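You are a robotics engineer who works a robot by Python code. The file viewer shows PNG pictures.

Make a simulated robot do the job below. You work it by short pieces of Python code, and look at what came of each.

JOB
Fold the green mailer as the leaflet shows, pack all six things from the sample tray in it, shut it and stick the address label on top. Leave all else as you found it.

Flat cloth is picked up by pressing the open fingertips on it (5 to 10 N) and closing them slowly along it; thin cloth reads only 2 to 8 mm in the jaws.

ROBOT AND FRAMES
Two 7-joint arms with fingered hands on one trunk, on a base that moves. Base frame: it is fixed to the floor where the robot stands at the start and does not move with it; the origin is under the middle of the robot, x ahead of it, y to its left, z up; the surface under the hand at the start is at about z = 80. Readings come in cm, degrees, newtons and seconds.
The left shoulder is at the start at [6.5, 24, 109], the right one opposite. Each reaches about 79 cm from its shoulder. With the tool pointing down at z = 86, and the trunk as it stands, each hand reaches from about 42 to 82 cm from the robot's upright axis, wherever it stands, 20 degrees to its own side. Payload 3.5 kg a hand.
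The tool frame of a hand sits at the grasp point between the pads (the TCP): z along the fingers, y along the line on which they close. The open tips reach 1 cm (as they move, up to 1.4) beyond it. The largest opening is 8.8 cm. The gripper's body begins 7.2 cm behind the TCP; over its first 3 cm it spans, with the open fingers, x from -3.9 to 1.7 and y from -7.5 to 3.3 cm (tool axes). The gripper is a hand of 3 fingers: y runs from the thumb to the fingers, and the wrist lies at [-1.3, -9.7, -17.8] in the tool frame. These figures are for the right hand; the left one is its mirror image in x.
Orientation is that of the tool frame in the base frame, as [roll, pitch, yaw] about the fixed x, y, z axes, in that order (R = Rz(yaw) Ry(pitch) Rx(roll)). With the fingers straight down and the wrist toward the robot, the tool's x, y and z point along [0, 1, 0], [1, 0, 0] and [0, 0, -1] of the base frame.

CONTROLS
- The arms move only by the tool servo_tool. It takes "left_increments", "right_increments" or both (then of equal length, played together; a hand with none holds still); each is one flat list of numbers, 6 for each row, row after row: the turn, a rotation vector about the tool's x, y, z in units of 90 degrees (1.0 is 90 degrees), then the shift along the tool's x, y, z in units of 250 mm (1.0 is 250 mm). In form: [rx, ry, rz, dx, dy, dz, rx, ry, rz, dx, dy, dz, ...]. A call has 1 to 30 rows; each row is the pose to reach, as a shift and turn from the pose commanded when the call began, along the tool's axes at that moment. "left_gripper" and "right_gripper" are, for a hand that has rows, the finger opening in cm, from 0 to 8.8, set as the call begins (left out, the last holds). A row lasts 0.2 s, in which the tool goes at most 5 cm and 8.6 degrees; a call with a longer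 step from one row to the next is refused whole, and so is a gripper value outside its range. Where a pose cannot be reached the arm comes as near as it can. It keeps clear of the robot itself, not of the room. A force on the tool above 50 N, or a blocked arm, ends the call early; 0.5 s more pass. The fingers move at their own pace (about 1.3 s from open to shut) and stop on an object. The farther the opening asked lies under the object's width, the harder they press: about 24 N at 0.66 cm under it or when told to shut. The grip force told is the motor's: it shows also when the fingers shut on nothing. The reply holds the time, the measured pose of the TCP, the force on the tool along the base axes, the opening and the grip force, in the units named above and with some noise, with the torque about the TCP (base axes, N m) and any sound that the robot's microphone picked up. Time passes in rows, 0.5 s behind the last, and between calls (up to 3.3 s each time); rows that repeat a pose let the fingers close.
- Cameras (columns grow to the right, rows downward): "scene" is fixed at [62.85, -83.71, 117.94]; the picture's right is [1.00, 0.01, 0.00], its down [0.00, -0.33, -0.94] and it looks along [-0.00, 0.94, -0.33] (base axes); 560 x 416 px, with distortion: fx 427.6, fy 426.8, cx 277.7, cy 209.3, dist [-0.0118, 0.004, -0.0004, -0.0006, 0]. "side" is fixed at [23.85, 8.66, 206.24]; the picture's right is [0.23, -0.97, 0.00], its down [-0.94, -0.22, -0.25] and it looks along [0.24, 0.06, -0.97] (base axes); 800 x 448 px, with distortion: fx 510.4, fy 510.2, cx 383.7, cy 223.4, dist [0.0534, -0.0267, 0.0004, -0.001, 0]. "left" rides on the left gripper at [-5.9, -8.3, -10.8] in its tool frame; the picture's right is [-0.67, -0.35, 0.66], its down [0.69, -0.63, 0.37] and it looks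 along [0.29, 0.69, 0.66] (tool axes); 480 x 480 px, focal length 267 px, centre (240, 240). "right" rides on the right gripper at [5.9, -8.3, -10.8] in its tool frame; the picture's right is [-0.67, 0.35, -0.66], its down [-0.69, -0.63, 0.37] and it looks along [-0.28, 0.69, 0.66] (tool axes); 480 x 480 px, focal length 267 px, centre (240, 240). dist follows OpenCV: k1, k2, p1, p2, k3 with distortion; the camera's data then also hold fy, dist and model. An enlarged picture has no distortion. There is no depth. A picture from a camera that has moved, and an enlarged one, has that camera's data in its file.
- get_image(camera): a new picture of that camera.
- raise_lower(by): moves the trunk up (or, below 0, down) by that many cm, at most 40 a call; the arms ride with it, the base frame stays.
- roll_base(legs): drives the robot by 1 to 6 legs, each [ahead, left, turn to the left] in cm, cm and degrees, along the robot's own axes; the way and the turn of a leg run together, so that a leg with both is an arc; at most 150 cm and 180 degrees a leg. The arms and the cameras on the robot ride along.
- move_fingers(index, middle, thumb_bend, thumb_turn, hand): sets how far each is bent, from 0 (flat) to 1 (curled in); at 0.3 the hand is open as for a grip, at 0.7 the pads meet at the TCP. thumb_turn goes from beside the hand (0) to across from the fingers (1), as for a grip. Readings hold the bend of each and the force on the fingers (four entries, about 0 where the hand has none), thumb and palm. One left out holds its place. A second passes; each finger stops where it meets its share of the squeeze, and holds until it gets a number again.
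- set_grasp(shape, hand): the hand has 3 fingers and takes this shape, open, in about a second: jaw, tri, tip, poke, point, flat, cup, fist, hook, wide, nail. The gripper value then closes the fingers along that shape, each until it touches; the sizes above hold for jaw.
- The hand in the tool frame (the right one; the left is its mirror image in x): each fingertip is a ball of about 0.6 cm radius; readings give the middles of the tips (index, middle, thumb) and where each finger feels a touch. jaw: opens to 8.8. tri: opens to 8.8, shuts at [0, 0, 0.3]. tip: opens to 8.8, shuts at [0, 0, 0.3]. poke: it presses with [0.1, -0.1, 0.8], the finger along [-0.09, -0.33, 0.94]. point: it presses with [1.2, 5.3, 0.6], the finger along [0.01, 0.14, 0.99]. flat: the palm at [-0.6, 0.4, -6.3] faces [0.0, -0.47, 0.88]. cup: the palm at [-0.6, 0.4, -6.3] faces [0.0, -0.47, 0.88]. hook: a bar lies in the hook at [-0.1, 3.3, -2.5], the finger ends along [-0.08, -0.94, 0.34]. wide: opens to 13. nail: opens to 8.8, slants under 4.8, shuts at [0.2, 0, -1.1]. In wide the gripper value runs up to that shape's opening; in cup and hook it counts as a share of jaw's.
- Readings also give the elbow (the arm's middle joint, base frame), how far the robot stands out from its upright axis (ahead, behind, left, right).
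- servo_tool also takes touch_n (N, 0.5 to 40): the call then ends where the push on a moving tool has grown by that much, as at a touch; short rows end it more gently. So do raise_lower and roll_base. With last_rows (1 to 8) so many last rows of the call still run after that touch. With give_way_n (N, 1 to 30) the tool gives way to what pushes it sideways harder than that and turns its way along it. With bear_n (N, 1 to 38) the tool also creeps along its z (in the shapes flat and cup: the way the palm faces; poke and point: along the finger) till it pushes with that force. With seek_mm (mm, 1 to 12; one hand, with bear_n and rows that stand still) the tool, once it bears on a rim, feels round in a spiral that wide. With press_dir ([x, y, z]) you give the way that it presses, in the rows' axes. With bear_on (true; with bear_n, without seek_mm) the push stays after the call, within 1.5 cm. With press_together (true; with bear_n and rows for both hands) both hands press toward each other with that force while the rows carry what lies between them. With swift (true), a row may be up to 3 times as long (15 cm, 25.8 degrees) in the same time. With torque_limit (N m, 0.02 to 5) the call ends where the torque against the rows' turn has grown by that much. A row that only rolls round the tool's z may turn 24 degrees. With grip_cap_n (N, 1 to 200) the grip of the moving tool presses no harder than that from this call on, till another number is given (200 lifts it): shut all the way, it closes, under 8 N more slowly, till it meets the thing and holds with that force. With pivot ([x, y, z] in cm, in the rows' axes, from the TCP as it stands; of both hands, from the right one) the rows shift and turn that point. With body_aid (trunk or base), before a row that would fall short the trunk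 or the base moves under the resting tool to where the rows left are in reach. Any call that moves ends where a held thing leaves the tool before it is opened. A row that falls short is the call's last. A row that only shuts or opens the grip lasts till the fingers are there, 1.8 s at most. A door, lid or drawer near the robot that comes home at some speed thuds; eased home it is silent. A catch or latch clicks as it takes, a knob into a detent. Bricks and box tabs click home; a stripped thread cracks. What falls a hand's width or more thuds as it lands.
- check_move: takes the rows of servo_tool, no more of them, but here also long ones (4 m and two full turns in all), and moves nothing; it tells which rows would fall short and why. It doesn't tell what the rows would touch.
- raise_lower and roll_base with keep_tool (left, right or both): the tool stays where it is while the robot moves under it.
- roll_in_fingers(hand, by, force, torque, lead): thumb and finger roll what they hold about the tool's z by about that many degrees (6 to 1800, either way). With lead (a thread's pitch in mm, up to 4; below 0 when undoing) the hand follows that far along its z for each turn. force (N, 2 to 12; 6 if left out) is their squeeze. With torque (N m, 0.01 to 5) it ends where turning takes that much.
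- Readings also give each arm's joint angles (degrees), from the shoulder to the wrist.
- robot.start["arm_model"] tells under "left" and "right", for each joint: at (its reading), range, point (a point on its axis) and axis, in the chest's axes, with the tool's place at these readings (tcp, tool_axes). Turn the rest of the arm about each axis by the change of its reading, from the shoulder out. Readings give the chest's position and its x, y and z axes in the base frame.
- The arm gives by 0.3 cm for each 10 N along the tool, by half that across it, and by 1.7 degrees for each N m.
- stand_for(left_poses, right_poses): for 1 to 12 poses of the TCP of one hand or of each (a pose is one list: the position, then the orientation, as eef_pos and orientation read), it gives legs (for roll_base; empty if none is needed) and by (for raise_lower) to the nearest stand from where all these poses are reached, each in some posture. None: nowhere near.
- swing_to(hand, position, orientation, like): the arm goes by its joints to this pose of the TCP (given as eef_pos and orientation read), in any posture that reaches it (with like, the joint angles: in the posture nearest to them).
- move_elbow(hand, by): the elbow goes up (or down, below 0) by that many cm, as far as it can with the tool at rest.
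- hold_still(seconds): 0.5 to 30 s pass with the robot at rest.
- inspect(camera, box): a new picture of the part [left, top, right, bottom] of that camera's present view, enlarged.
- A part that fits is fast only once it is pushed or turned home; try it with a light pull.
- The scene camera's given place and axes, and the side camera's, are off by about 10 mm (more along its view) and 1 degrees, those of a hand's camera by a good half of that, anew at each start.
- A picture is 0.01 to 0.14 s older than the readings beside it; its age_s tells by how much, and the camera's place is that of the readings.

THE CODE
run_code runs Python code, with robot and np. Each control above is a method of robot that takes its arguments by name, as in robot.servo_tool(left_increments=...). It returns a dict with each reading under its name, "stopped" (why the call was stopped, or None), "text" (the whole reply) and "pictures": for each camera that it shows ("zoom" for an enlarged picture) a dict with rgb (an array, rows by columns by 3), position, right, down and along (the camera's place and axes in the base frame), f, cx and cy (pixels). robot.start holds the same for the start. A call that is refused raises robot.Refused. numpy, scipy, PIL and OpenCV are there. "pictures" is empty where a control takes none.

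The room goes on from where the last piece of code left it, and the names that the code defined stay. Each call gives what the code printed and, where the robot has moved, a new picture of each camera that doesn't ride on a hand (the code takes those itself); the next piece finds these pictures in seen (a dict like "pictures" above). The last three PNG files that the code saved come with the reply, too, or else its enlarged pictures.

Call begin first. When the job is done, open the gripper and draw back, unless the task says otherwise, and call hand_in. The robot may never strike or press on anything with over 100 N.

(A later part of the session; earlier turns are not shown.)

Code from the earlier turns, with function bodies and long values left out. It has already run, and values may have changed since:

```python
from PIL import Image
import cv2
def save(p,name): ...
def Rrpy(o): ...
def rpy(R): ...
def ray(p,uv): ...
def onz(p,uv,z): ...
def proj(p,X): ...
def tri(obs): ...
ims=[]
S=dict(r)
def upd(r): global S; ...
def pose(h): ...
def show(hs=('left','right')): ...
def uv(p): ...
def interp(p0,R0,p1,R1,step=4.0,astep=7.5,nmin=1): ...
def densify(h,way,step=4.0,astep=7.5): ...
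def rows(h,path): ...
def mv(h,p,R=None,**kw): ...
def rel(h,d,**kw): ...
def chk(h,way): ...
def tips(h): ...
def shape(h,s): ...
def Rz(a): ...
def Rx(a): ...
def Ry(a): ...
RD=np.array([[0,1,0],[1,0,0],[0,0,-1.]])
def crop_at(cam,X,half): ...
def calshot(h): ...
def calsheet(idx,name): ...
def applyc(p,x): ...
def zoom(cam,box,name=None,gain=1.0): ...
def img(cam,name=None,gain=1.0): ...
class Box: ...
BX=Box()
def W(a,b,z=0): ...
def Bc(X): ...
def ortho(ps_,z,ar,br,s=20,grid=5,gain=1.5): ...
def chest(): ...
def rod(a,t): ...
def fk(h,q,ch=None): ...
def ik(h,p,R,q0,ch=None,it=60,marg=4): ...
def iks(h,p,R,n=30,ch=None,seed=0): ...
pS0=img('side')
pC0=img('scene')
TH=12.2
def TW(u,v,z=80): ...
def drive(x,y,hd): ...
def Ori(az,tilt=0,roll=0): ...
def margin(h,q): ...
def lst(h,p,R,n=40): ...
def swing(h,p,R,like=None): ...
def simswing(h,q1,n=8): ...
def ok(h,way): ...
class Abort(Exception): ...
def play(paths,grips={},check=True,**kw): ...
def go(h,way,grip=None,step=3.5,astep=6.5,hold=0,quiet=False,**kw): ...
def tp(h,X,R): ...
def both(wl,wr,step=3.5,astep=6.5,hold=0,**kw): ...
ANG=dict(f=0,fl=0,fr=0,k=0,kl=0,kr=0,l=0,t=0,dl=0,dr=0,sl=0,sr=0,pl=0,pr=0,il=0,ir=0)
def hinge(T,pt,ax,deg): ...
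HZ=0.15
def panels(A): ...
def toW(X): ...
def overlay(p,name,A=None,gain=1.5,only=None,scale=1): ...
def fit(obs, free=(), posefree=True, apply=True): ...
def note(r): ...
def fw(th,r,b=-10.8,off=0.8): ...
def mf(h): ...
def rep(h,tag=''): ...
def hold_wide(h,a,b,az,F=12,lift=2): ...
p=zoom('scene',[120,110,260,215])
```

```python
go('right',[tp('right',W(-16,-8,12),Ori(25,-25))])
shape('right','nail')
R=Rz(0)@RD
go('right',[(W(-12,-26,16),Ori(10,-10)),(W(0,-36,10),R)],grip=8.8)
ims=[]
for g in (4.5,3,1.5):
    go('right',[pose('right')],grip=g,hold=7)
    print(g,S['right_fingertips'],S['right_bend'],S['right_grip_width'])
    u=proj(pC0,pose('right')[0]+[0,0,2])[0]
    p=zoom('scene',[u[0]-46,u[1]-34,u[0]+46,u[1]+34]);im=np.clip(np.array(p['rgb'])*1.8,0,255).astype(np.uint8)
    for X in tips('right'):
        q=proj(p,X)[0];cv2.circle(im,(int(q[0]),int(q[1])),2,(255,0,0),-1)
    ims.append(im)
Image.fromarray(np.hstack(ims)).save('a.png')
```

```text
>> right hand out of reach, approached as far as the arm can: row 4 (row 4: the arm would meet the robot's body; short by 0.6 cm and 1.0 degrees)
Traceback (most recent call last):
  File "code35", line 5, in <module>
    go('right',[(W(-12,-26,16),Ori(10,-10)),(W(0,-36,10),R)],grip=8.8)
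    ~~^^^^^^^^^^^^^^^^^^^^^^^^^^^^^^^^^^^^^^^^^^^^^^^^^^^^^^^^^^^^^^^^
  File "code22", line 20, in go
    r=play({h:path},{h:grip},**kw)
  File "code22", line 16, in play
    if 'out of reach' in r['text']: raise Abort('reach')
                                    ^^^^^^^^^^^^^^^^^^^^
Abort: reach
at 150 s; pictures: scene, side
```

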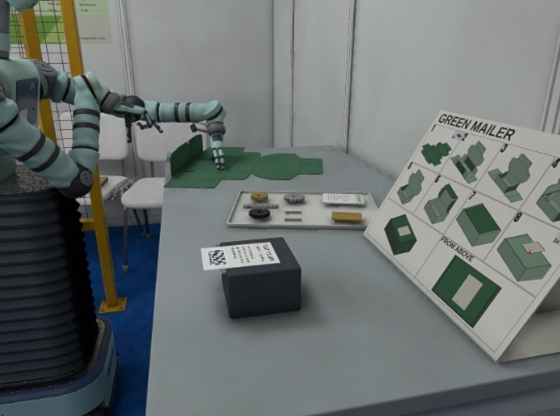

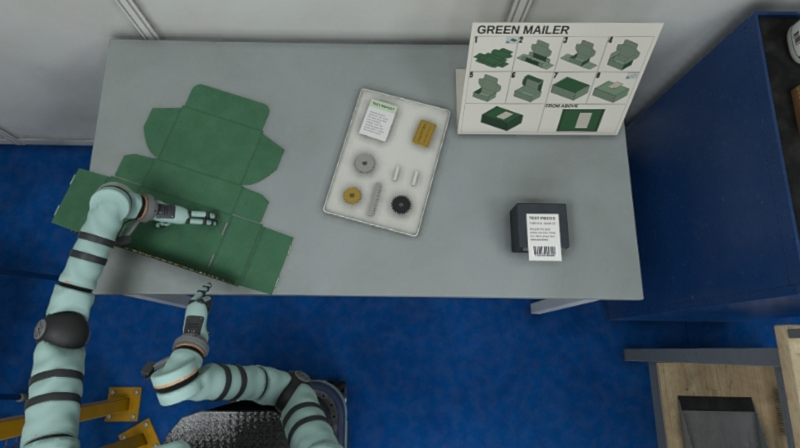

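```python
show();print(S['right_joint angles'],Bc(pose('right')[0]))
R=Rz(0)@RD
go('right',[(W(-8,-19,15),Ori(25,-15)),(W(2,-30,12),Ori(20,0)),(W(4,-34,10),R)],grip=8.8)
ims=[]
for g in (4.5,3,1.5):
    go('right',[pose('right')],grip=g,hold=7)
    print(g,S['right_fingertips'],S['right_bend'],S['right_grip_width'])
    u=proj(pC0,pose('right')[0]+[0,0,2])[0]
    p=zoom('scene',[u[0]-46,u[1]-34,u[0]+46,u[1]+34]);im=np.clip(np.array(p['rgb'])*1.8,0,255).astype(np.uint8)
    for X in tips('right'):
        q=proj(p,X)[0];cv2.circle(im,(int(q[0]),int(q[1])),2,(255,0,0),-1)
    ims.append(im)
Image.fromarray(np.hstack(ims)).save('a.png')
```

```text
left p [43.17, 63.83, 79.57] o [179.0, 0.2, 16.2] F [1.9, -0.7, 11.6] w 12.98 ff [0.0, 9.3, 0.1, 0.0, 2.5, 0.0] elb [12.88, 72.57, 99.04]
right p [23.96, 47.81, 93.63] o [164.6, -0.6, 100.1] F [0.5, 0.8, -0.3] w 8.28 ff [0.0, 0.0, 0.1, 0.1, 0.0, 0.0] elb [10.71, 26.57, 85.36]
[46.2, -12.7, -43.7, 120.9, 41.4, -165.3, 113.5] [-14.97 -20.43  13.63]
4.5 [[0.02, 2.84, -0.96], [-0.71, -0.27, -3.98], [0.0, -2.91, -1.14]] [0.57, 0.93, 0.38, 1.0] 4.39
3 [[0.1, 2.08, -1.11], [-0.82, -0.32, -3.9], [0.19, -2.08, -1.09]] [0.66, 0.93, 0.49, 1.0] 2.95
1.5 [[0.23, 1.3, -1.02], [-0.6, -0.32, -3.92], [0.23, -1.44, -1.13]] [0.72, 0.93, 0.5, 1.0] 1.35
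at 162 s; pictures: scene, side, a.png
```

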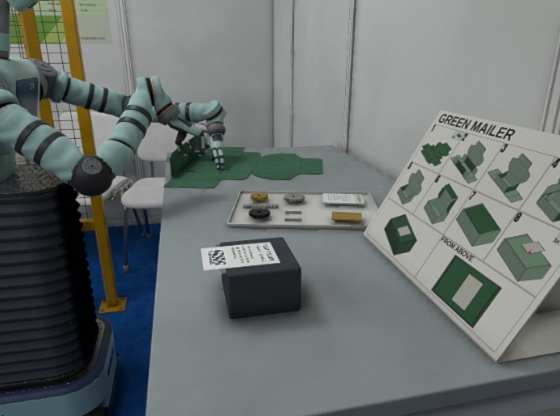

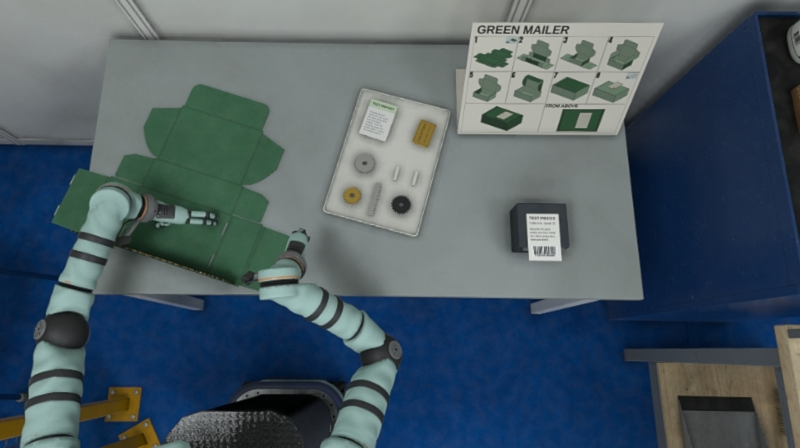

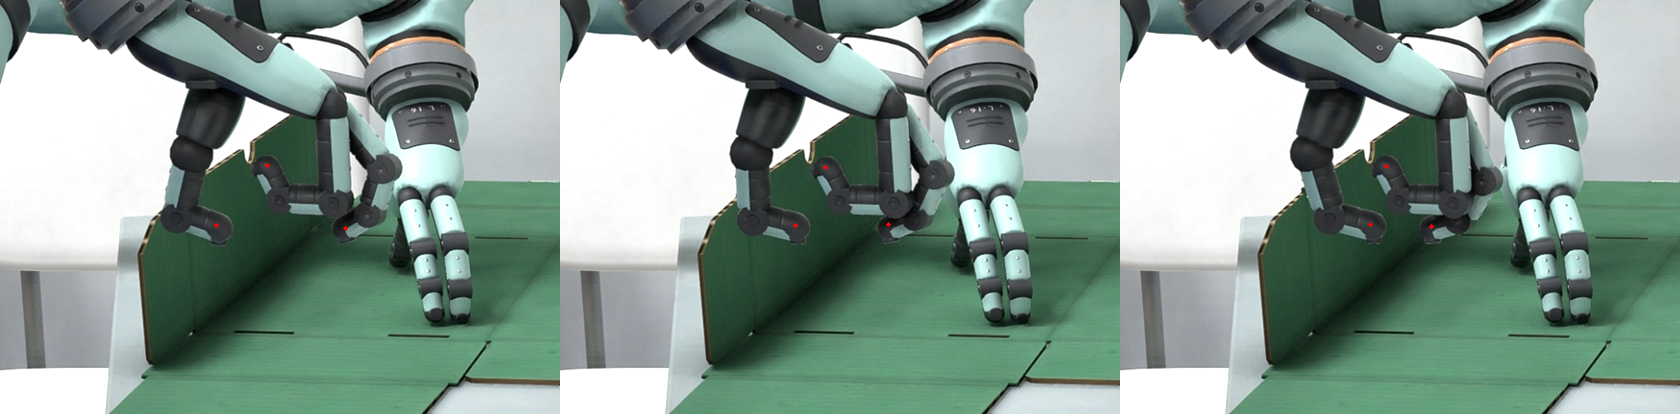

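```python
go('right',[pose('right')],grip=4.6,hold=7)
TH_R=np.array(S['right_fingertips'][2]);print(S['right_fingertips'])
def tq(X,R,t): return (np.array(X,float)-R@t,R)
R=Ori(85,-4)
go('right',[tq(W(0,-31,6),R,TH_R),tq(W(0,-31,1.3),R,TH_R)])
dn=[float(x) for x in R.T@np.array([0,0,-1.])]
go('right',[pose('right')],hold=10,bear_n=2.5,press_dir=dn,quiet=True);rep('right');print([Bc(x) for x in tips('right')])
u=proj(pS0,W(0,-29,0))[0];p=zoom('side',[u[0]-66,u[1]-37,u[0]+66,u[1]+37]);overlay(p,'a.png')
img('right','b.png',1.3)
```

```text
[[0.04, 2.88, -1.01], [-0.6, -0.32, -3.92], [0.07, -2.97, -1.14]]
 tip [  0.51 -25.27   1.13] F [-0.2  -0.14  1.14] ff [0.0, 0.1, 0.0, 0.0, 2.2, 0.0] touch [None, None, [-0.24, -2.57, -0.44]]
[array([  0.51, -25.27,   1.13]), array([  0.77, -28.71,   3.74]), array([ -0.14, -31.11,   0.8 ])]
at 170 s; pictures: scene, side, a.png, b.png
```

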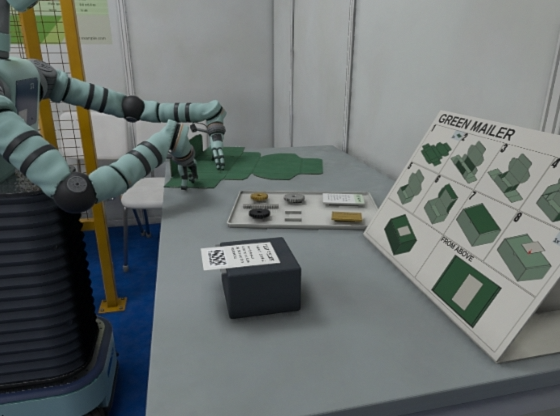

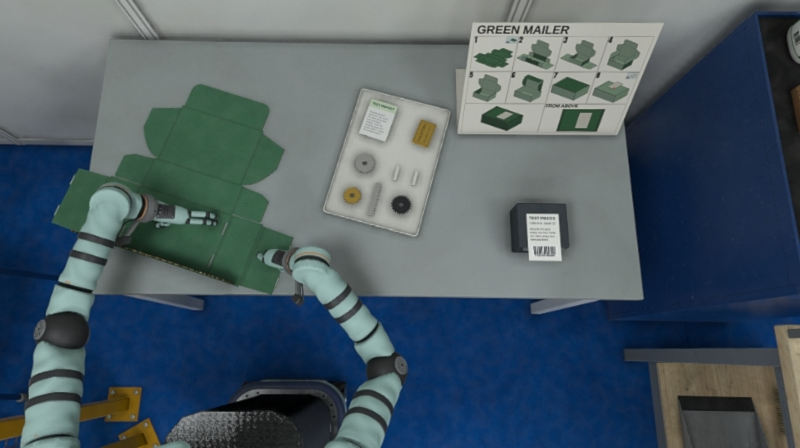

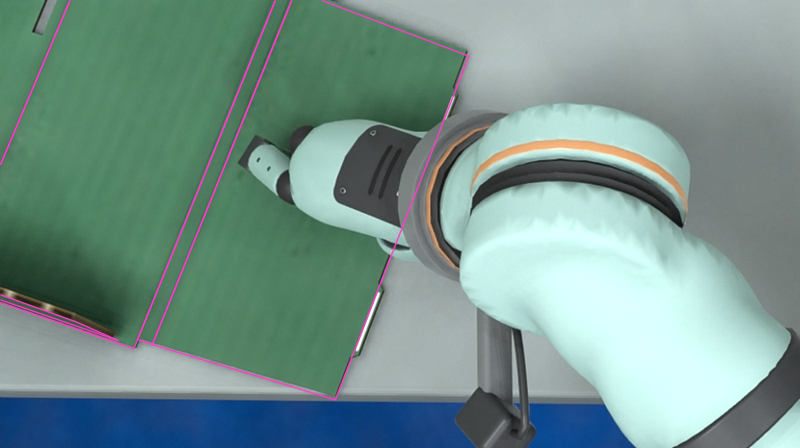

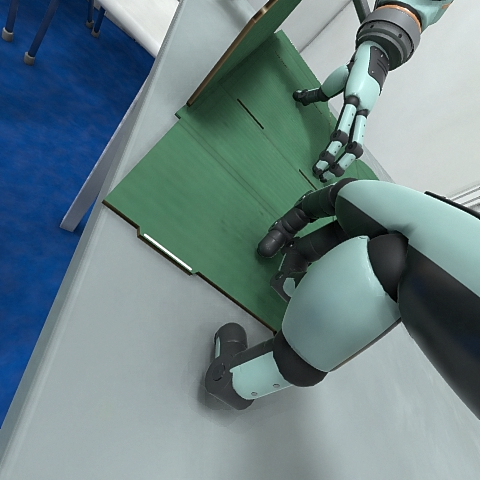

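```python
def dB(a,b,z): return Rz(BX.yaw)@np.array([a,b,z],float)
def rept(h,i,tag=''):
    print(tag,'tip',Bc(tips(h)[i]),'F',Rz(-BX.yaw)@mf(h),'ff',S[h+'_finger forces'],'touch',S.get(h+'_touch'))
for d in (1.0,0.4,0.3,0.3):
    p,R=pose('right')
    go('right',[(p+dB(0,d,0),R)],step=0.2,hold=2,bear_n=2.5,press_dir=dn,quiet=True);rept('right',2)
    if (Rz(-BX.yaw)@mf('right'))[1]<-3: break
q=img('right');u=proj(q,tips('right')[2])[0]
zoom('right',[u[0]-70,u[1]-70,u[0]+70,u[1]+70],'a.png',1.5)
```

```text
tip [ -0.06 -30.15   0.63] F [-0.15 -0.62  2.44] ff [0.1, 0.0, 0.0, 0.0, 3.1, 0.0] touch [None, None, [-0.22, -2.64, -0.39]]
 tip [ -0.09 -29.87   0.77] F [-0.09 -0.91  2.49] ff [0.1, 0.0, 0.0, 0.0, 2.6, 0.0] touch [None, None, [-0.28, -2.67, -0.37]]
 tip [  0.03 -29.41   0.75] F [ 0.56 -1.58  3.45] ff [0.0, 0.0, 0.0, 0.1, 4.1, 0.0] touch [None, None, [-0.22, -2.6, -0.52]]
 tip [ -0.08 -29.4    0.78] F [ 0.74 -6.16  4.27] ff [0.0, 0.0, 0.0, 0.1, 6.6, 0.0] touch [None, None, [0.21, -2.7, -0.6]]
at 176 s; pictures: scene, side, a.png
```

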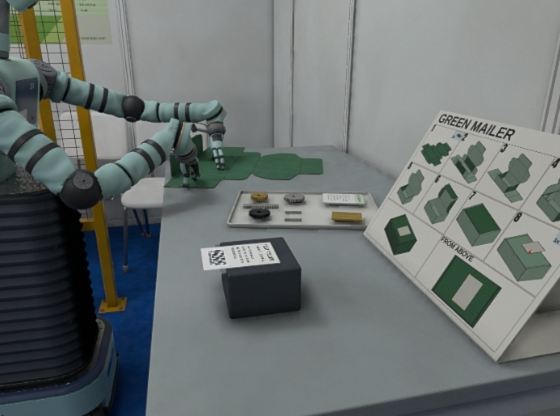

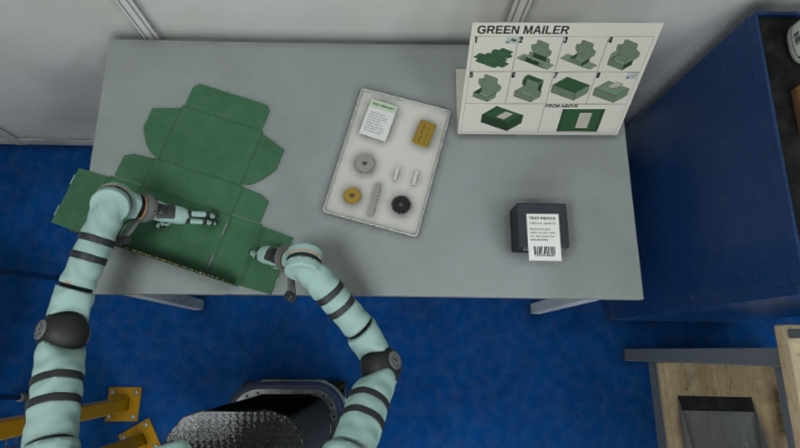

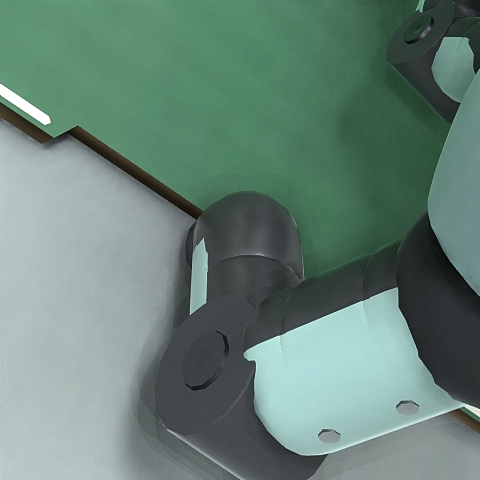

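```python
p,R=pose('right')
go('right',[(p+dB(0,0,0.6),R)],step=0.2,hold=2);rept('right',2)
p,R=pose('right')
go('right',[(p+dB(0,0.1,1.2),R)],step=0.3,hold=2);rept('right',2)
zoom('right',[u[0]-120,u[1]-120,u[0]+120,u[1]+120],'a.png',1.5)
p=zoom('scene',[140,130,250,212]);overlay(p,'b.png')
```

```text
tip [ -0.11 -29.13   1.3 ] F [-1.12 -5.96  0.11] ff [0.0, 0.1, 0.0, 0.1, 6.4, 0.1] touch [None, None, [0.36, -2.62, -0.51]]
 tip [ -0.12 -29.12   2.41] F [-2.11 -5.29  0.68] ff [0.0, 0.0, 0.0, 0.1, 5.6, 0.0] touch [None, None, [0.01, -2.56, -0.46]]
at 179 s; pictures: scene, side, a.png, b.png
```

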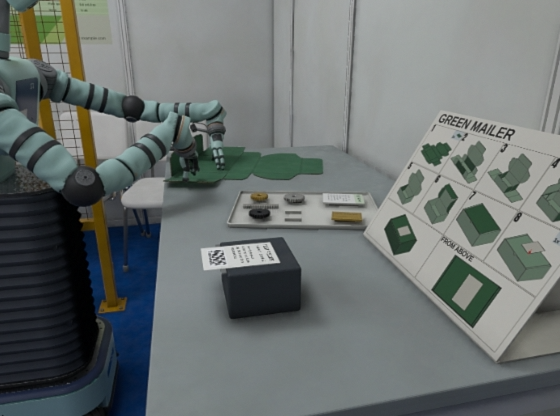

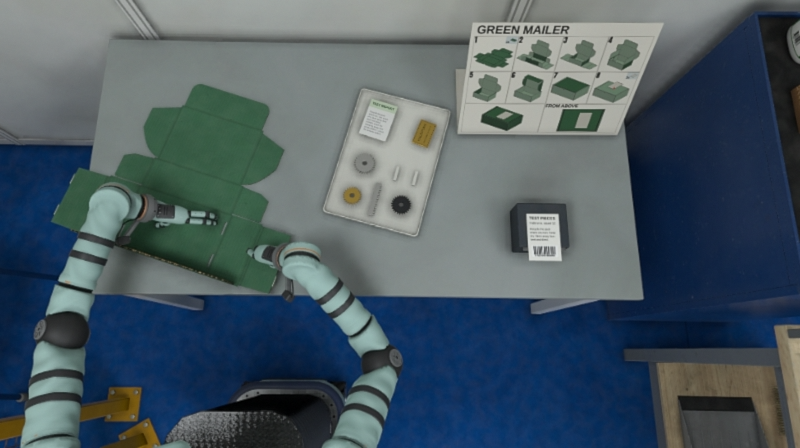

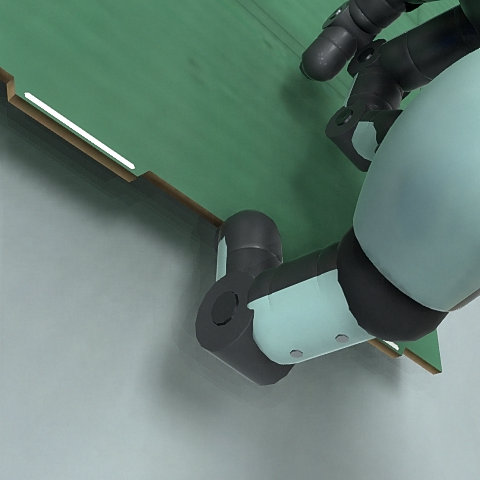

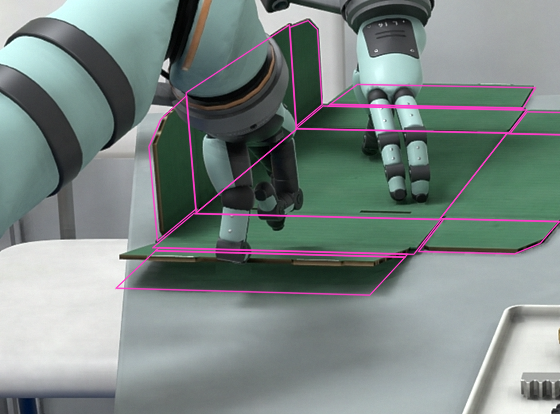

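```python
p,R=pose('right')
go('right',[(p+dB(0,-0.2,-1.4),R),(p+dB(0,-2,-1.2),R),(p+dB(0,-2,12),R)],step=1)
rel('left',[0,0,13])
shape('left','jaw');shape('right','jaw')
pA=zoom('side',[40,70,340,330]);overlay(pA,'a.png')
R=Ori(0,0)
wl=[(W(-8.15,10,14),R)];wr=[(W(0,-22,14),Ori(40,0)),(W(-8.15,-10,14),R)]
go('left',wl,grip=4.5);go('right',wr,grip=4.5)
show();print(S['left_joint angles'],S['right_joint angles'])
```

```text
OFF left 0.72 1.3
left p [33.89, 77.45, 94.08] o [179.7, 0.1, 83.9] F [-0.7, 0.0, -0.5] w 4.5 ff [0.1, 0.1, 0.0, 0.1, 0.0, 0.0] elb [-2.93, 87.3, 106.72]
right p [31.85, 57.41, 93.85] o [179.5, 0.1, 84.1] F [-0.2, -0.1, -0.9] w 4.41 ff [0.1, 0.1, 0.0, 0.0, 0.0, 0.0] elb [24.29, 28.54, 107.64]
[55.9, 76.5, -31.2, 101.2, 97.0, -77.1, 39.1] [99.0, 5.6, -63.1, 76.8, 95.6, -137.8, 150.7]
at 194 s; pictures: scene, side, a.png
```

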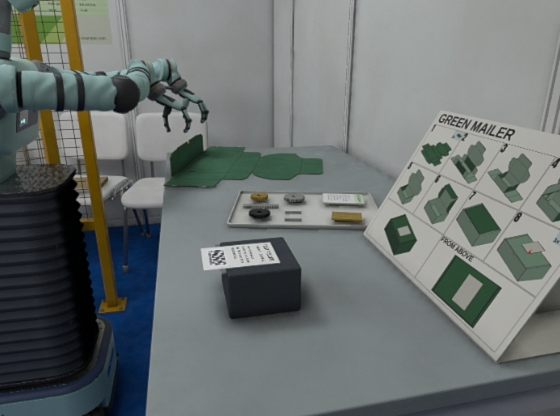

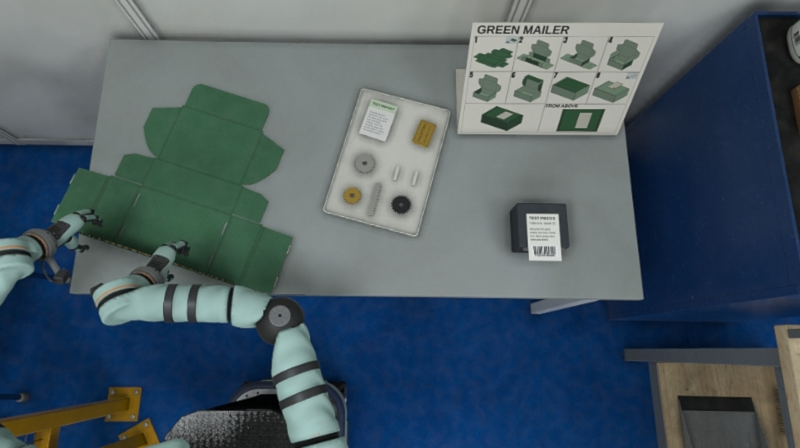

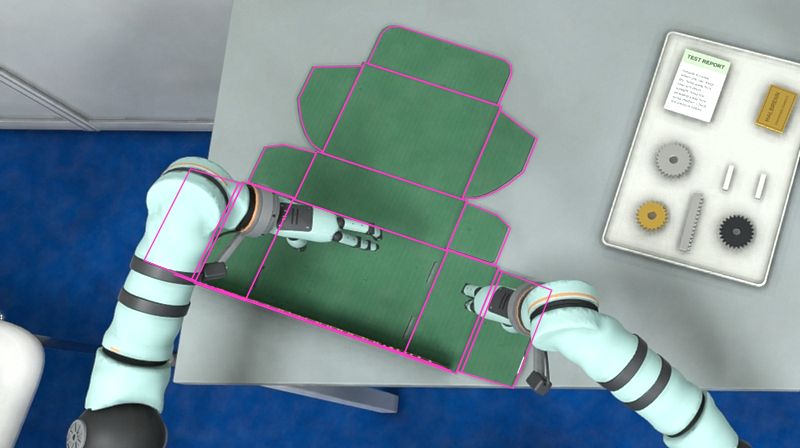

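```python
R=Ori(0,0)
both([(W(-8.15,10,5.8),R)],[(W(-8.15,-10,5.8),R)],step=2)
both([pose('left')],[pose('right')],hold=9,grips={'left':0,'right':0},grip_cap_n=8);show()
def carry(c1,yaw1,hs=('left','right'),step=1.0,dz=0,**kw):
    c0=BX.c.copy();y0=BX.yaw
    loc={h:(Bc(pose(h)[0]),Rz(-y0)@pose(h)[1]) for h in hs}
    n=int(max(np.linalg.norm(c1[:2]-c0[:2])/step,abs(yaw1-y0)/(2*step),2))+1
    paths={h:[] for h in hs}
    for k in range(1,n+1):
        s=k/n;c=c0+(c1-c0)*s;c[2]=c0[2]+dz*s;y=y0+(yaw1-y0)*s
        for h in hs: paths[h].append((c+Rz(y)@loc[h][0],Rz(y)@loc[h][1]))
    r=play(paths,**kw)
    if not r['stopped']: BX.c=np.array([c1[0],c1[1],c0[2]]);BX.yaw=yaw1
    return r
carry(TW(30,12),TH,step=0.7);show()
both([pose('left')],[pose('right')],hold=5,grips={'left':4.5,'right':4.5},grip_cap_n=200)
both([(pose('left')[0]+[0,0,9],pose('left')[1])],[(pose('right')[0]+[0,0,9],pose('right')[1])])
pA=zoom('side',[40,70,340,330]);overlay(pA,'a.png')
p=zoom('scene',[140,110,320,215]);overlay(p,'b.png')
```

```text
left p [33.84, 77.31, 85.68] o [-179.8, 0.2, 84.5] F [-0.6, 0.1, -0.8] w 0.0 ff [7.2, 1.8, 0.0, 0.0, 8.6, 0.1] elb [-3.54, 87.21, 102.85]
right p [31.8, 57.63, 86.0] o [-179.9, -0.1, 84.2] F [-0.6, 0.2, 0.5] w 0.0 ff [3.3, 3.1, 0.1, 0.1, 6.9, 0.1] elb [24.02, 28.32, 104.11]
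left p [28.72, 67.12, 85.74] o [179.8, 0.1, 102.3] F [-0.6, -0.3, 0.3] w 0.0 ff [8.3, 1.7, 0.0, 0.0, 10.1, 0.0] elb [-1.97, 86.3, 101.85]
right p [32.5, 47.4, 85.9] o [179.9, -0.2, 102.2] F [-0.2, 0.7, 0.8] w 0.0 ff [3.6, 3.3, 0.0, 0.0, 6.9, 0.0] elb [27.91, 15.88, 102.83]
at 207 s; pictures: scene, side, a.png, b.png
```

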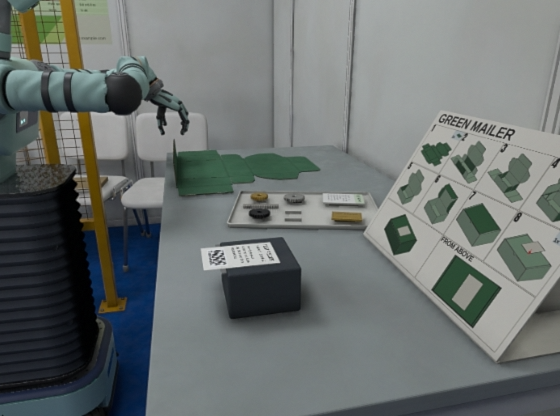

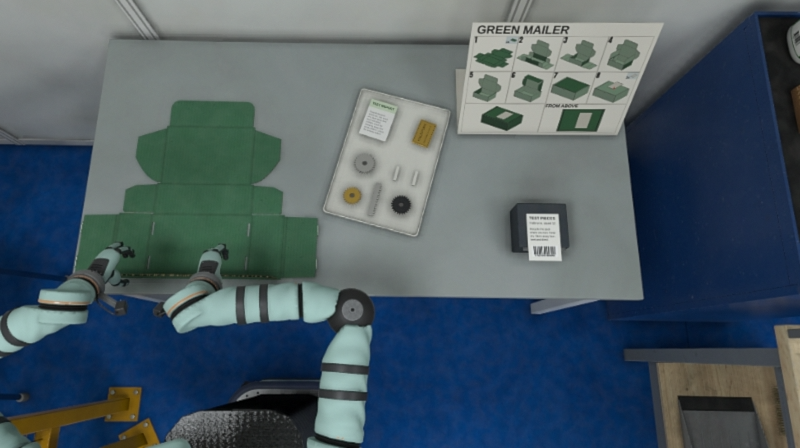

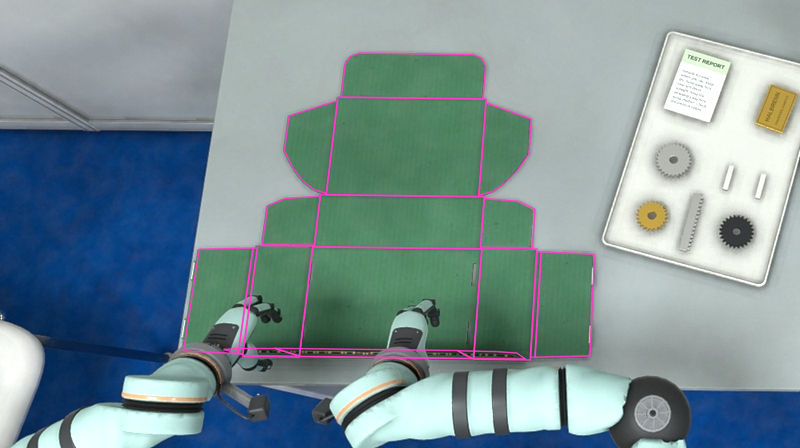

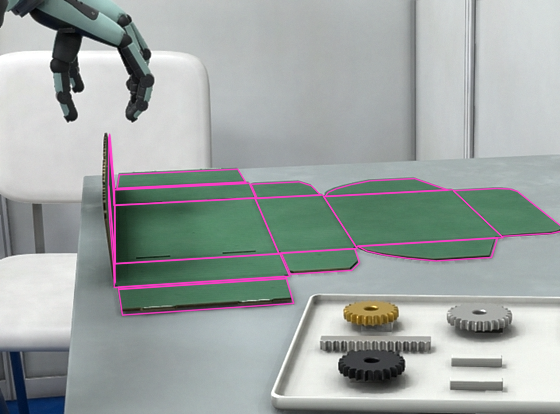

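```python
mv('right',W(4,-6,16),Ori(60,0))
mv('left',W(8,12,16),Ori(10,0))
t=TW(41,-31);drive(t[0],t[1],TH)
shape('right','wide');shape('left','nail')
def hold_at(h,a,b,az,F=12,zs=10):
    R=Ori(az,-0.5)
    go(h,[(W(a,b,zs),R),(W(a,b,0.1),R)],grip=13)
    go(h,[pose(h)],hold=12,bear_n=F,bear_on=True,quiet=True)
    print('hold',[Bc(x) for x in tips(h)],S[h+'_finger forces'])
hold_at('right',0,0,85,F=13)
go('left',[pose('left')],grip=3.2,hold=8)
IX_L=np.array(S['left_fingertips'][0]);print(S['left_fingertips'])
R=Ori(20,8);nn=np.array([0.94,0.34,0]);E0=np.array([30.5,14.2,0])
go('left',[tq(W(*(E0+2*nn+[0,0,7])),R,IX_L),tq(W(*(E0+2*nn+[0,0,1.3])),R,IX_L)])
dn=[float(x) for x in R.T@np.array([0,0,-1.])]
go('left',[pose('left')],hold=10,bear_n=2.5,press_dir=dn,quiet=True);rept('left',0);print([Bc(x) for x in tips('left')])
img('left','b.png',1.3);show()
```

```text
[-0.39, 39.42, 12.8] None
hold [array([0.1 , 6.92, 1.08]), array([1.59, 6.93, 0.82]), array([-0.72, -7.24,  0.79])] [0.0, 7.0, 0.0, 0.0, 7.0, 0.1]
[[-0.14, 2.2, -0.96], [0.74, -0.3, -3.93], [-0.09, -2.25, -1.15]]
 tip [32.47 14.78  0.67] F [0.21 0.08 0.33] ff [2.8, 0.1, 0.0, 0.0, 0.0, 0.1] touch [[-0.42, 1.96, -0.48], None, None]
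[array([32.47, 14.78,  0.67]), array([30.15, 14.86,  3.76]), array([28.26, 13.29,  1.28])]
left p [65.11, 79.15, 79.83] o [-172.1, 0.0, 122.1] F [0.9, 0.6, 2.5] w 3.21 ff [2.8, 0.1, 0.0, 0.0, 0.0, 0.1] elb [29.22, 77.74, 101.45]
right p [38.53, 59.0, 79.53] o [178.7, 0.2, -173.0] F [1.2, 1.1, 12.4] w 12.97 ff [0.1, 8.0, 0.1, 0.1, 5.4, 0.0] elb [37.93, 21.27, 91.87]
at 228 s; pictures: scene, side, b.png
```

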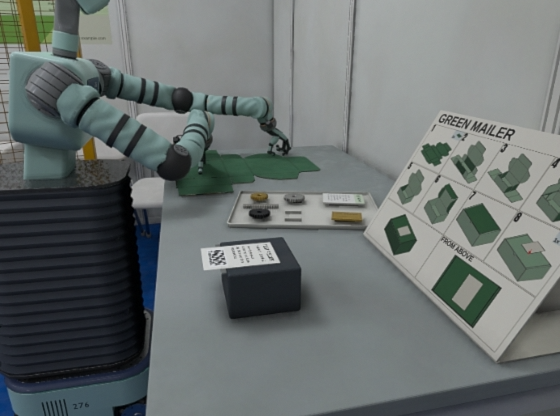

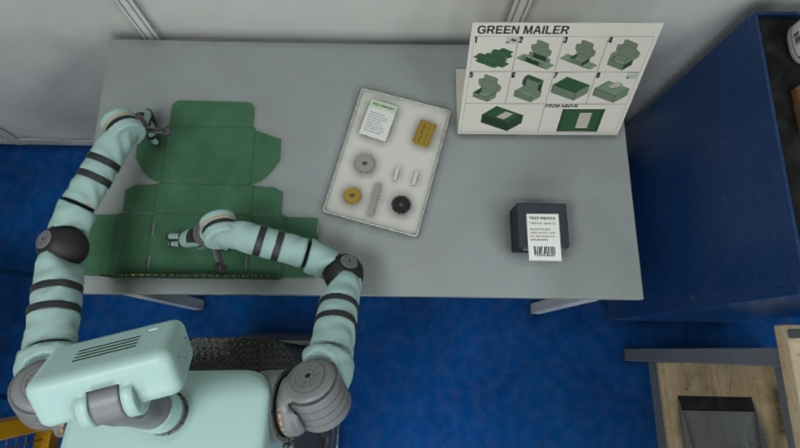

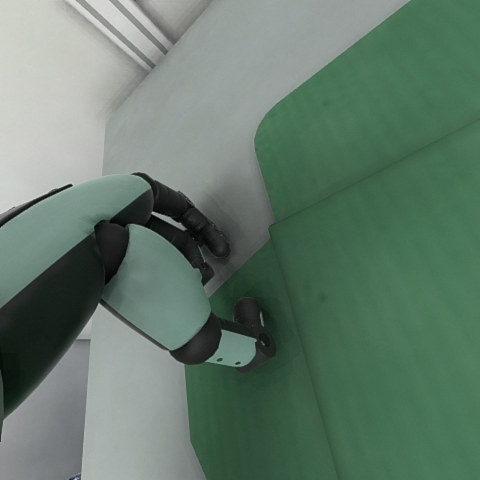

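```python
for d in (1.1,0.35,0.25,0.2,0.2,0.2):
    p,R=pose('left')
    go('left',[(p-dB(*(nn*d)),R)],step=0.2,hold=2,bear_n=2.5,press_dir=dn,quiet=True);rept('left',0)
    if (Rz(-BX.yaw)@mf('left'))@nn>3.5: break
def rotabout(X,R,pt,ax,deg,frac=1.0):
    axw=Rz(BX.yaw)@np.array(ax,float);ptw=W(*pt)
    return ptw+rod(axw,np.radians(deg))@(X-ptw), rod(axw,np.radians(deg*frac))@R
p,R=pose('left');NL=IX_L+np.array([0,-0.3,0.55]);X0=p+R@NL;R00=R.copy();print(Bc(X0))
way=[tq(*rotabout(X0,R00,(8.15,0,HZ),(0,-1,0),a,0.7),NL) for a in (1,2,4,6)]
go('left',way,step=0.3,hold=2);rept('left',0)
p=zoom('scene',[140,70,330,212]);overlay(p,'a.png')
```

```text
tip [31.31 14.52  0.53] F [1.12 0.11 2.83] ff [2.6, 0.0, 0.1, 0.1, 0.0, 0.0] touch [[-0.48, 1.91, -0.38], None, None]
 tip [31.15 14.38  0.6 ] F [0.79 0.24 1.75] ff [3.9, 0.0, 0.1, 0.0, 0.0, 0.1] touch [[-0.29, 1.9, -0.54], None, None]
 tip [31.02 14.26  0.75] F [4.16 1.16 3.42] ff [6.1, 0.0, 0.0, 0.0, 0.1, 0.0] touch [[0.02, 2.03, -0.6], None, None]
[30.55 14.08  0.21]
 tip [30.51 14.2   2.94] F [ 0.06 -0.45  0.01] ff [0.0, 0.0, 0.0, 0.0, 0.0, 0.0] touch None
at 236 s; pictures: scene, side, a.png
```

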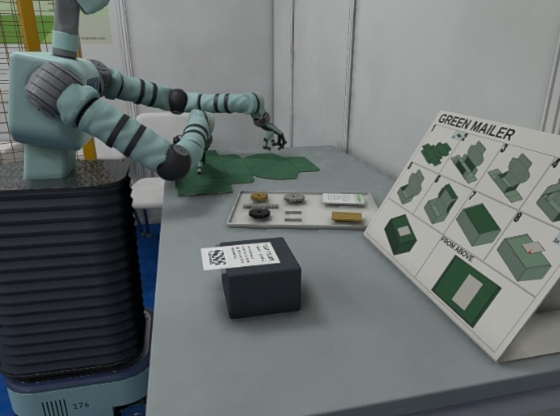

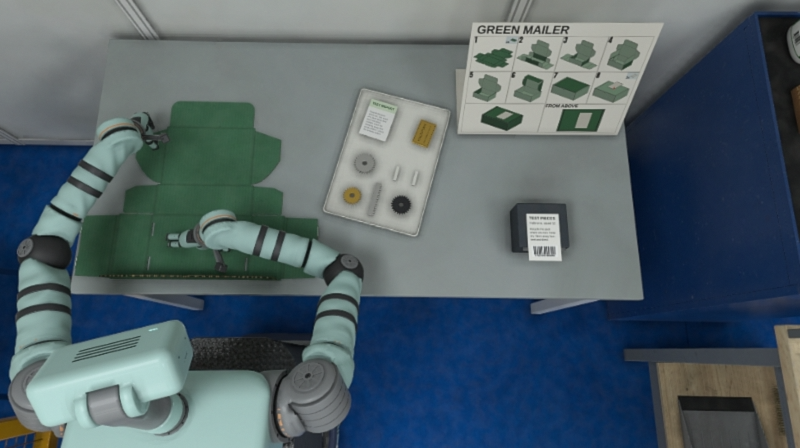

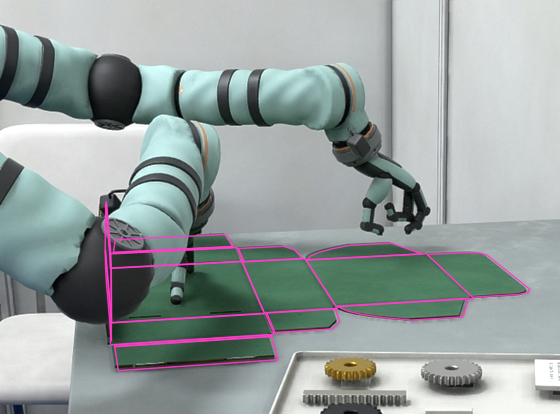

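```python
go('right',[pose('right')],hold=6,bear_n=18,bear_on=True,quiet=True)
def scoop_try(R,pre=7):
    global X0,R00
    p,R1=pose('left')
    go('left',[(p+dB(*(nn*1.5))+[0,0,0.5],R1),tq(W(*(E0+1.5*nn+[0,0,1.3])),R,IX_L)])
    dn=[float(x) for x in R.T@np.array([0,0,-1.])]
    go('left',[pose('left')],hold=10,bear_n=3,press_dir=dn,quiet=True);rept('left',0,'down')
    for d in (0.6,0.3,0.2,0.2,0.2,0.2,0.2):
        p,R1=pose('left')
        go('left',[(p-dB(*(nn*d)),R1)],step=0.2,hold=2,bear_n=3,press_dir=dn,quiet=True);rept('left',0)
        if (Rz(-BX.yaw)@mf('left'))@nn>pre-1.5: break
    u=proj(pC0,tips('left')[0])[0]
    zoom('scene',[u[0]-46,u[1]-34,u[0]+46,u[1]+34],'b.png',1.8)
    p,R1=pose('left');X0=p+R1@NL;R00=R1.copy()
    pd=[float(x) for x in R1.T@dB(*(-nn))]
    for d in (0.3,0.5):
        p,R1=pose('left')
        go('left',[(p+[0,0,d],R1)],step=0.15,hold=2,bear_n=pre,press_dir=pd,quiet=True);rept('left',0,'lift')
        if (Rz(-BX.yaw)@mf('left'))@nn<2: break
scoop_try(Ori(20,8))
p=zoom('scene',[140,70,330,212]);overlay(p,'a.png')
```

```text
down tip [31.92 14.79  0.6 ] F [ 0.19 -0.02  0.58] ff [3.4, 0.0, 0.1, 0.1, 0.0, 0.0] touch [[-0.46, 1.84, -0.48], None, None]
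 tip [31.35 14.62  0.69] F [1.14 0.38 3.8 ] ff [3.0, 0.0, 0.0, 0.0, 0.1, 0.0] touch [[-0.4, 1.95, -0.4], None, None]
 tip [31.12 14.4   0.48] F [0.43 0.24 3.21] ff [2.8, 0.0, 0.1, 0.0, 0.0, 0.0] touch [[-0.4, 2.03, -0.45], None, None]
 tip [30.88 14.53  0.54] F [0.57 0.36 2.05] ff [2.4, 0.0, 0.1, 0.0, 0.0, 0.0] touch [[-0.36, 1.98, -0.56], None, None]
 tip [30.9  14.51  0.65] F [1.83 0.84 3.4 ] ff [4.7, 0.0, 0.1, 0.0, 0.0, 0.0] touch [[-0.26, 1.98, -0.52], None, None]
 tip [30.85 14.38  0.65] F [5.32 0.69 3.94] ff [8.2, 0.0, 0.0, 0.1, 0.0, 0.0] touch [[-0.02, 2.12, -0.47], None, None]
 tip [30.63 14.47  0.61] F [8.21 0.68 3.01] ff [9.7, 0.0, 0.0, 0.0, 0.0, 0.0] touch [[0.11, 2.13, -0.5], None, None]
lift tip [30.58 14.6   0.76] F [ 8.74  3.06 -0.27] ff [10.4, 0.0, 0.1, 0.1, 0.1, 0.1] touch [[0.3, 1.98, -0.54], None, None]
lift tip [30.63 14.6   1.27] F [ 8.5   4.63 -0.29] ff [9.7, 0.0, 0.0, 0.0, 0.0, 0.0] touch [[0.13, 1.84, -0.67], None, None]
at 250 s; pictures: scene, side, b.png, a.png
```

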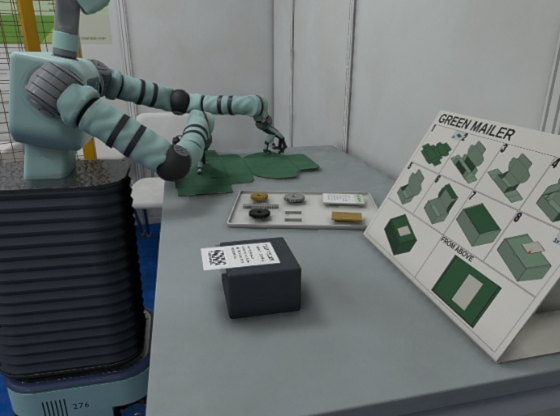

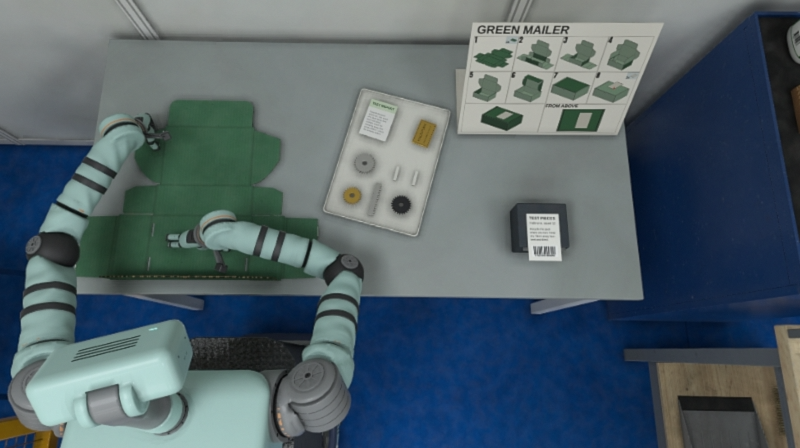

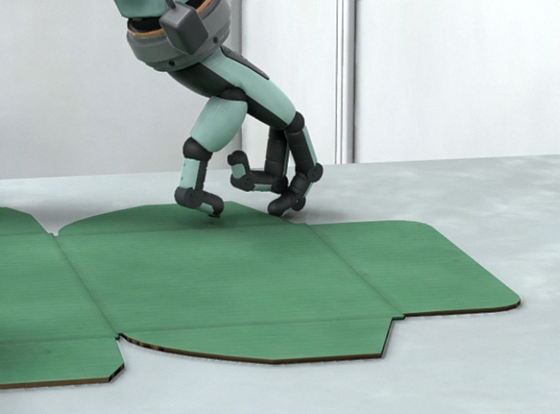

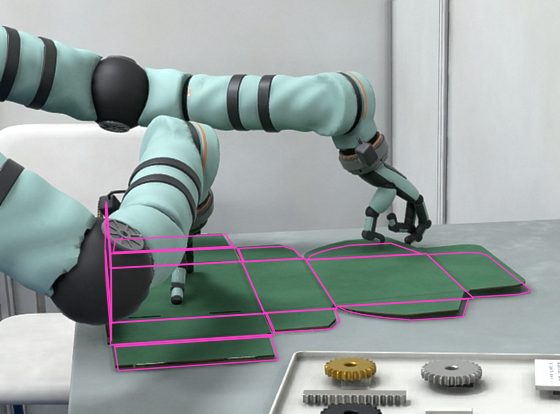

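```python
def ang_back(X): x=Bc(X);return np.degrees(np.arctan2(x[2]-HZ,x[0]-8.15)),np.hypot(x[2]-HZ,x[0]-8.15)
for k in range(4):
    p,R1=pose('left');X=p+R1@NL;a0,r0=ang_back(X)
    way=[tq(*rotabout(X,R1,(8.15,0,HZ),(0,-1,0),a,0.7),NL) for a in (2,4)]
    t=np.radians(a0+2);pd=[float(x) for x in R1.T@dB(-0.94*np.cos(t),-0.34,-0.94*np.sin(t))]
    go('left',way,step=0.3,hold=1,bear_n=6,press_dir=pd,quiet=True);rept('left',0,np.round(ang_back(pose('left')[0]+pose('left')[1]@NL),2))
    if S['left_finger forces'][0]<2: break
p=zoom('scene',[140,70,330,212]);ANG['k']=ang_back(pose('left')[0]+pose('left')[1]@NL)[0];overlay(p,'a.png')
```

```text
[ 5.54 22.22] tip [30.41 14.59  2.9 ] F [ 4.02  3.43 -0.2 ] ff [5.3, 0.0, 0.0, 0.0, 0.1, 0.0] touch [[0.36, 1.79, -0.48], None, None]
[ 9.42 22.2 ] tip [30.35 14.34  4.47] F [ 3.38  1.42 -0.1 ] ff [3.7, 0.0, 0.0, 0.1, 0.1, 0.1] touch [[0.28, 1.93, -0.48], None, None]
[14.09 22.07] tip [29.82 14.41  6.13] F [ 4.72  0.52 -0.8 ] ff [4.6, 0.0, 0.1, 0.0, 0.1, 0.0] touch [[0.3, 1.81, -0.56], None, None]
[17.54 22.06] tip [29.54 14.6   7.46] F [6.71 2.64 0.6 ] ff [6.7, 0.0, 0.0, 0.0, 0.1, 0.1] touch [[0.31, 2.01, -0.49], None, None]
at 256 s; pictures: scene, side, a.png
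```

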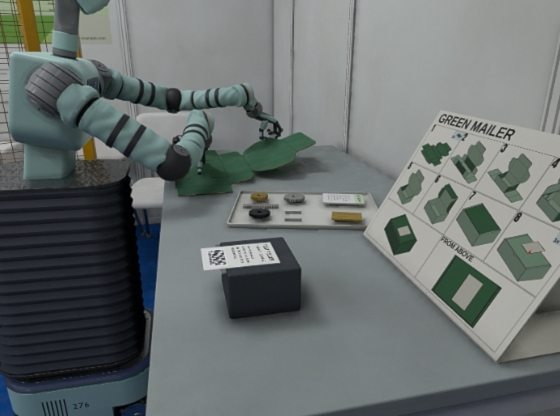

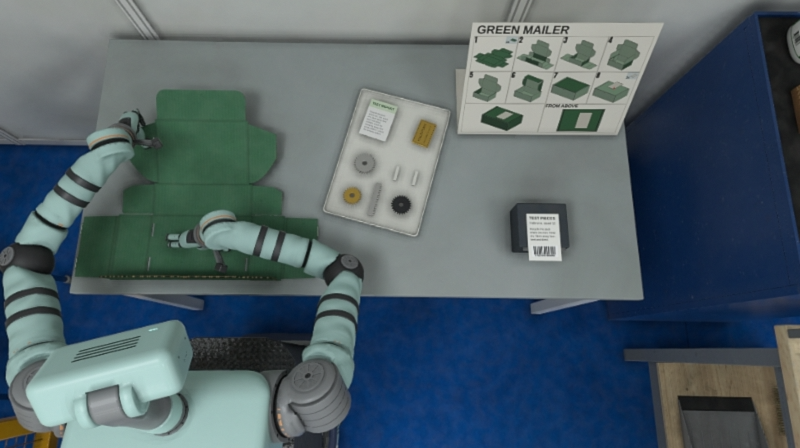

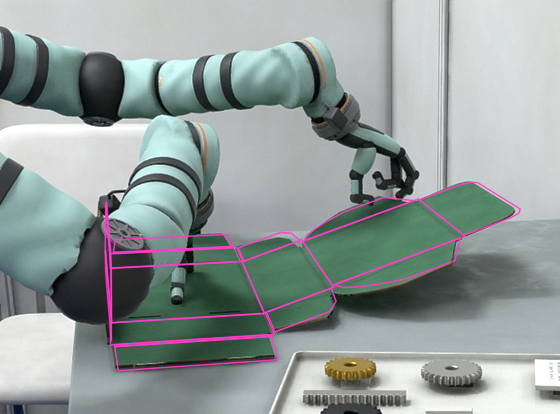

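```python
for k in range(5):
    p,R1=pose('left');X=p+R1@NL;a0,r0=ang_back(X)
    way=[tq(*rotabout(X,R1,(8.15,0,HZ),(0,-1,0),a,0.7),NL) for a in (2,4)]
    t=np.radians(a0+2);pd=[float(x) for x in R1.T@dB(-0.94*np.cos(t),-0.34,-0.94*np.sin(t))]
    go('left',way,step=0.3,hold=1,bear_n=5,press_dir=pd,quiet=True);a1,r1=ang_back(pose('left')[0]+pose('left')[1]@NL);rept('left',0,np.round([a1,r1],2))
    if S['left_finger forces'][0]<1.5 or r1<21.6: break
p=zoom('scene',[140,70,330,212]);ANG['k']=a1;overlay(p,'a.png');show()
```

```text
[21.61 22.07] tip [28.79 14.56  8.98] F [3.84 2.14 0.7 ] ff [5.0, 0.1, 0.1, 0.1, 0.1, 0.0] touch [[0.28, 1.77, -0.66], None, None]
[25.88 21.62] tip [27.75 14.17 10.27] F [ 0.13 -0.34  0.2 ] ff [0.0, 0.1, 0.0, 0.0, 0.0, 0.1] touch None
left p [61.0, 77.7, 88.9] o [171.9, 5.7, 121.5] F [0.2, -0.3, 0.2] w 3.2 ff [0.0, 0.1, 0.0, 0.0, 0.0, 0.1] elb [22.88, 85.73, 100.82]
right p [38.36, 58.98, 79.49] o [178.9, 0.3, -172.5] F [-1.2, -2.1, 17.2] w 13.0 ff [0.0, 8.8, 0.0, 0.0, 7.9, 0.0] elb [37.85, 21.02, 91.93]
at 260 s; pictures: scene, side, a.png
```

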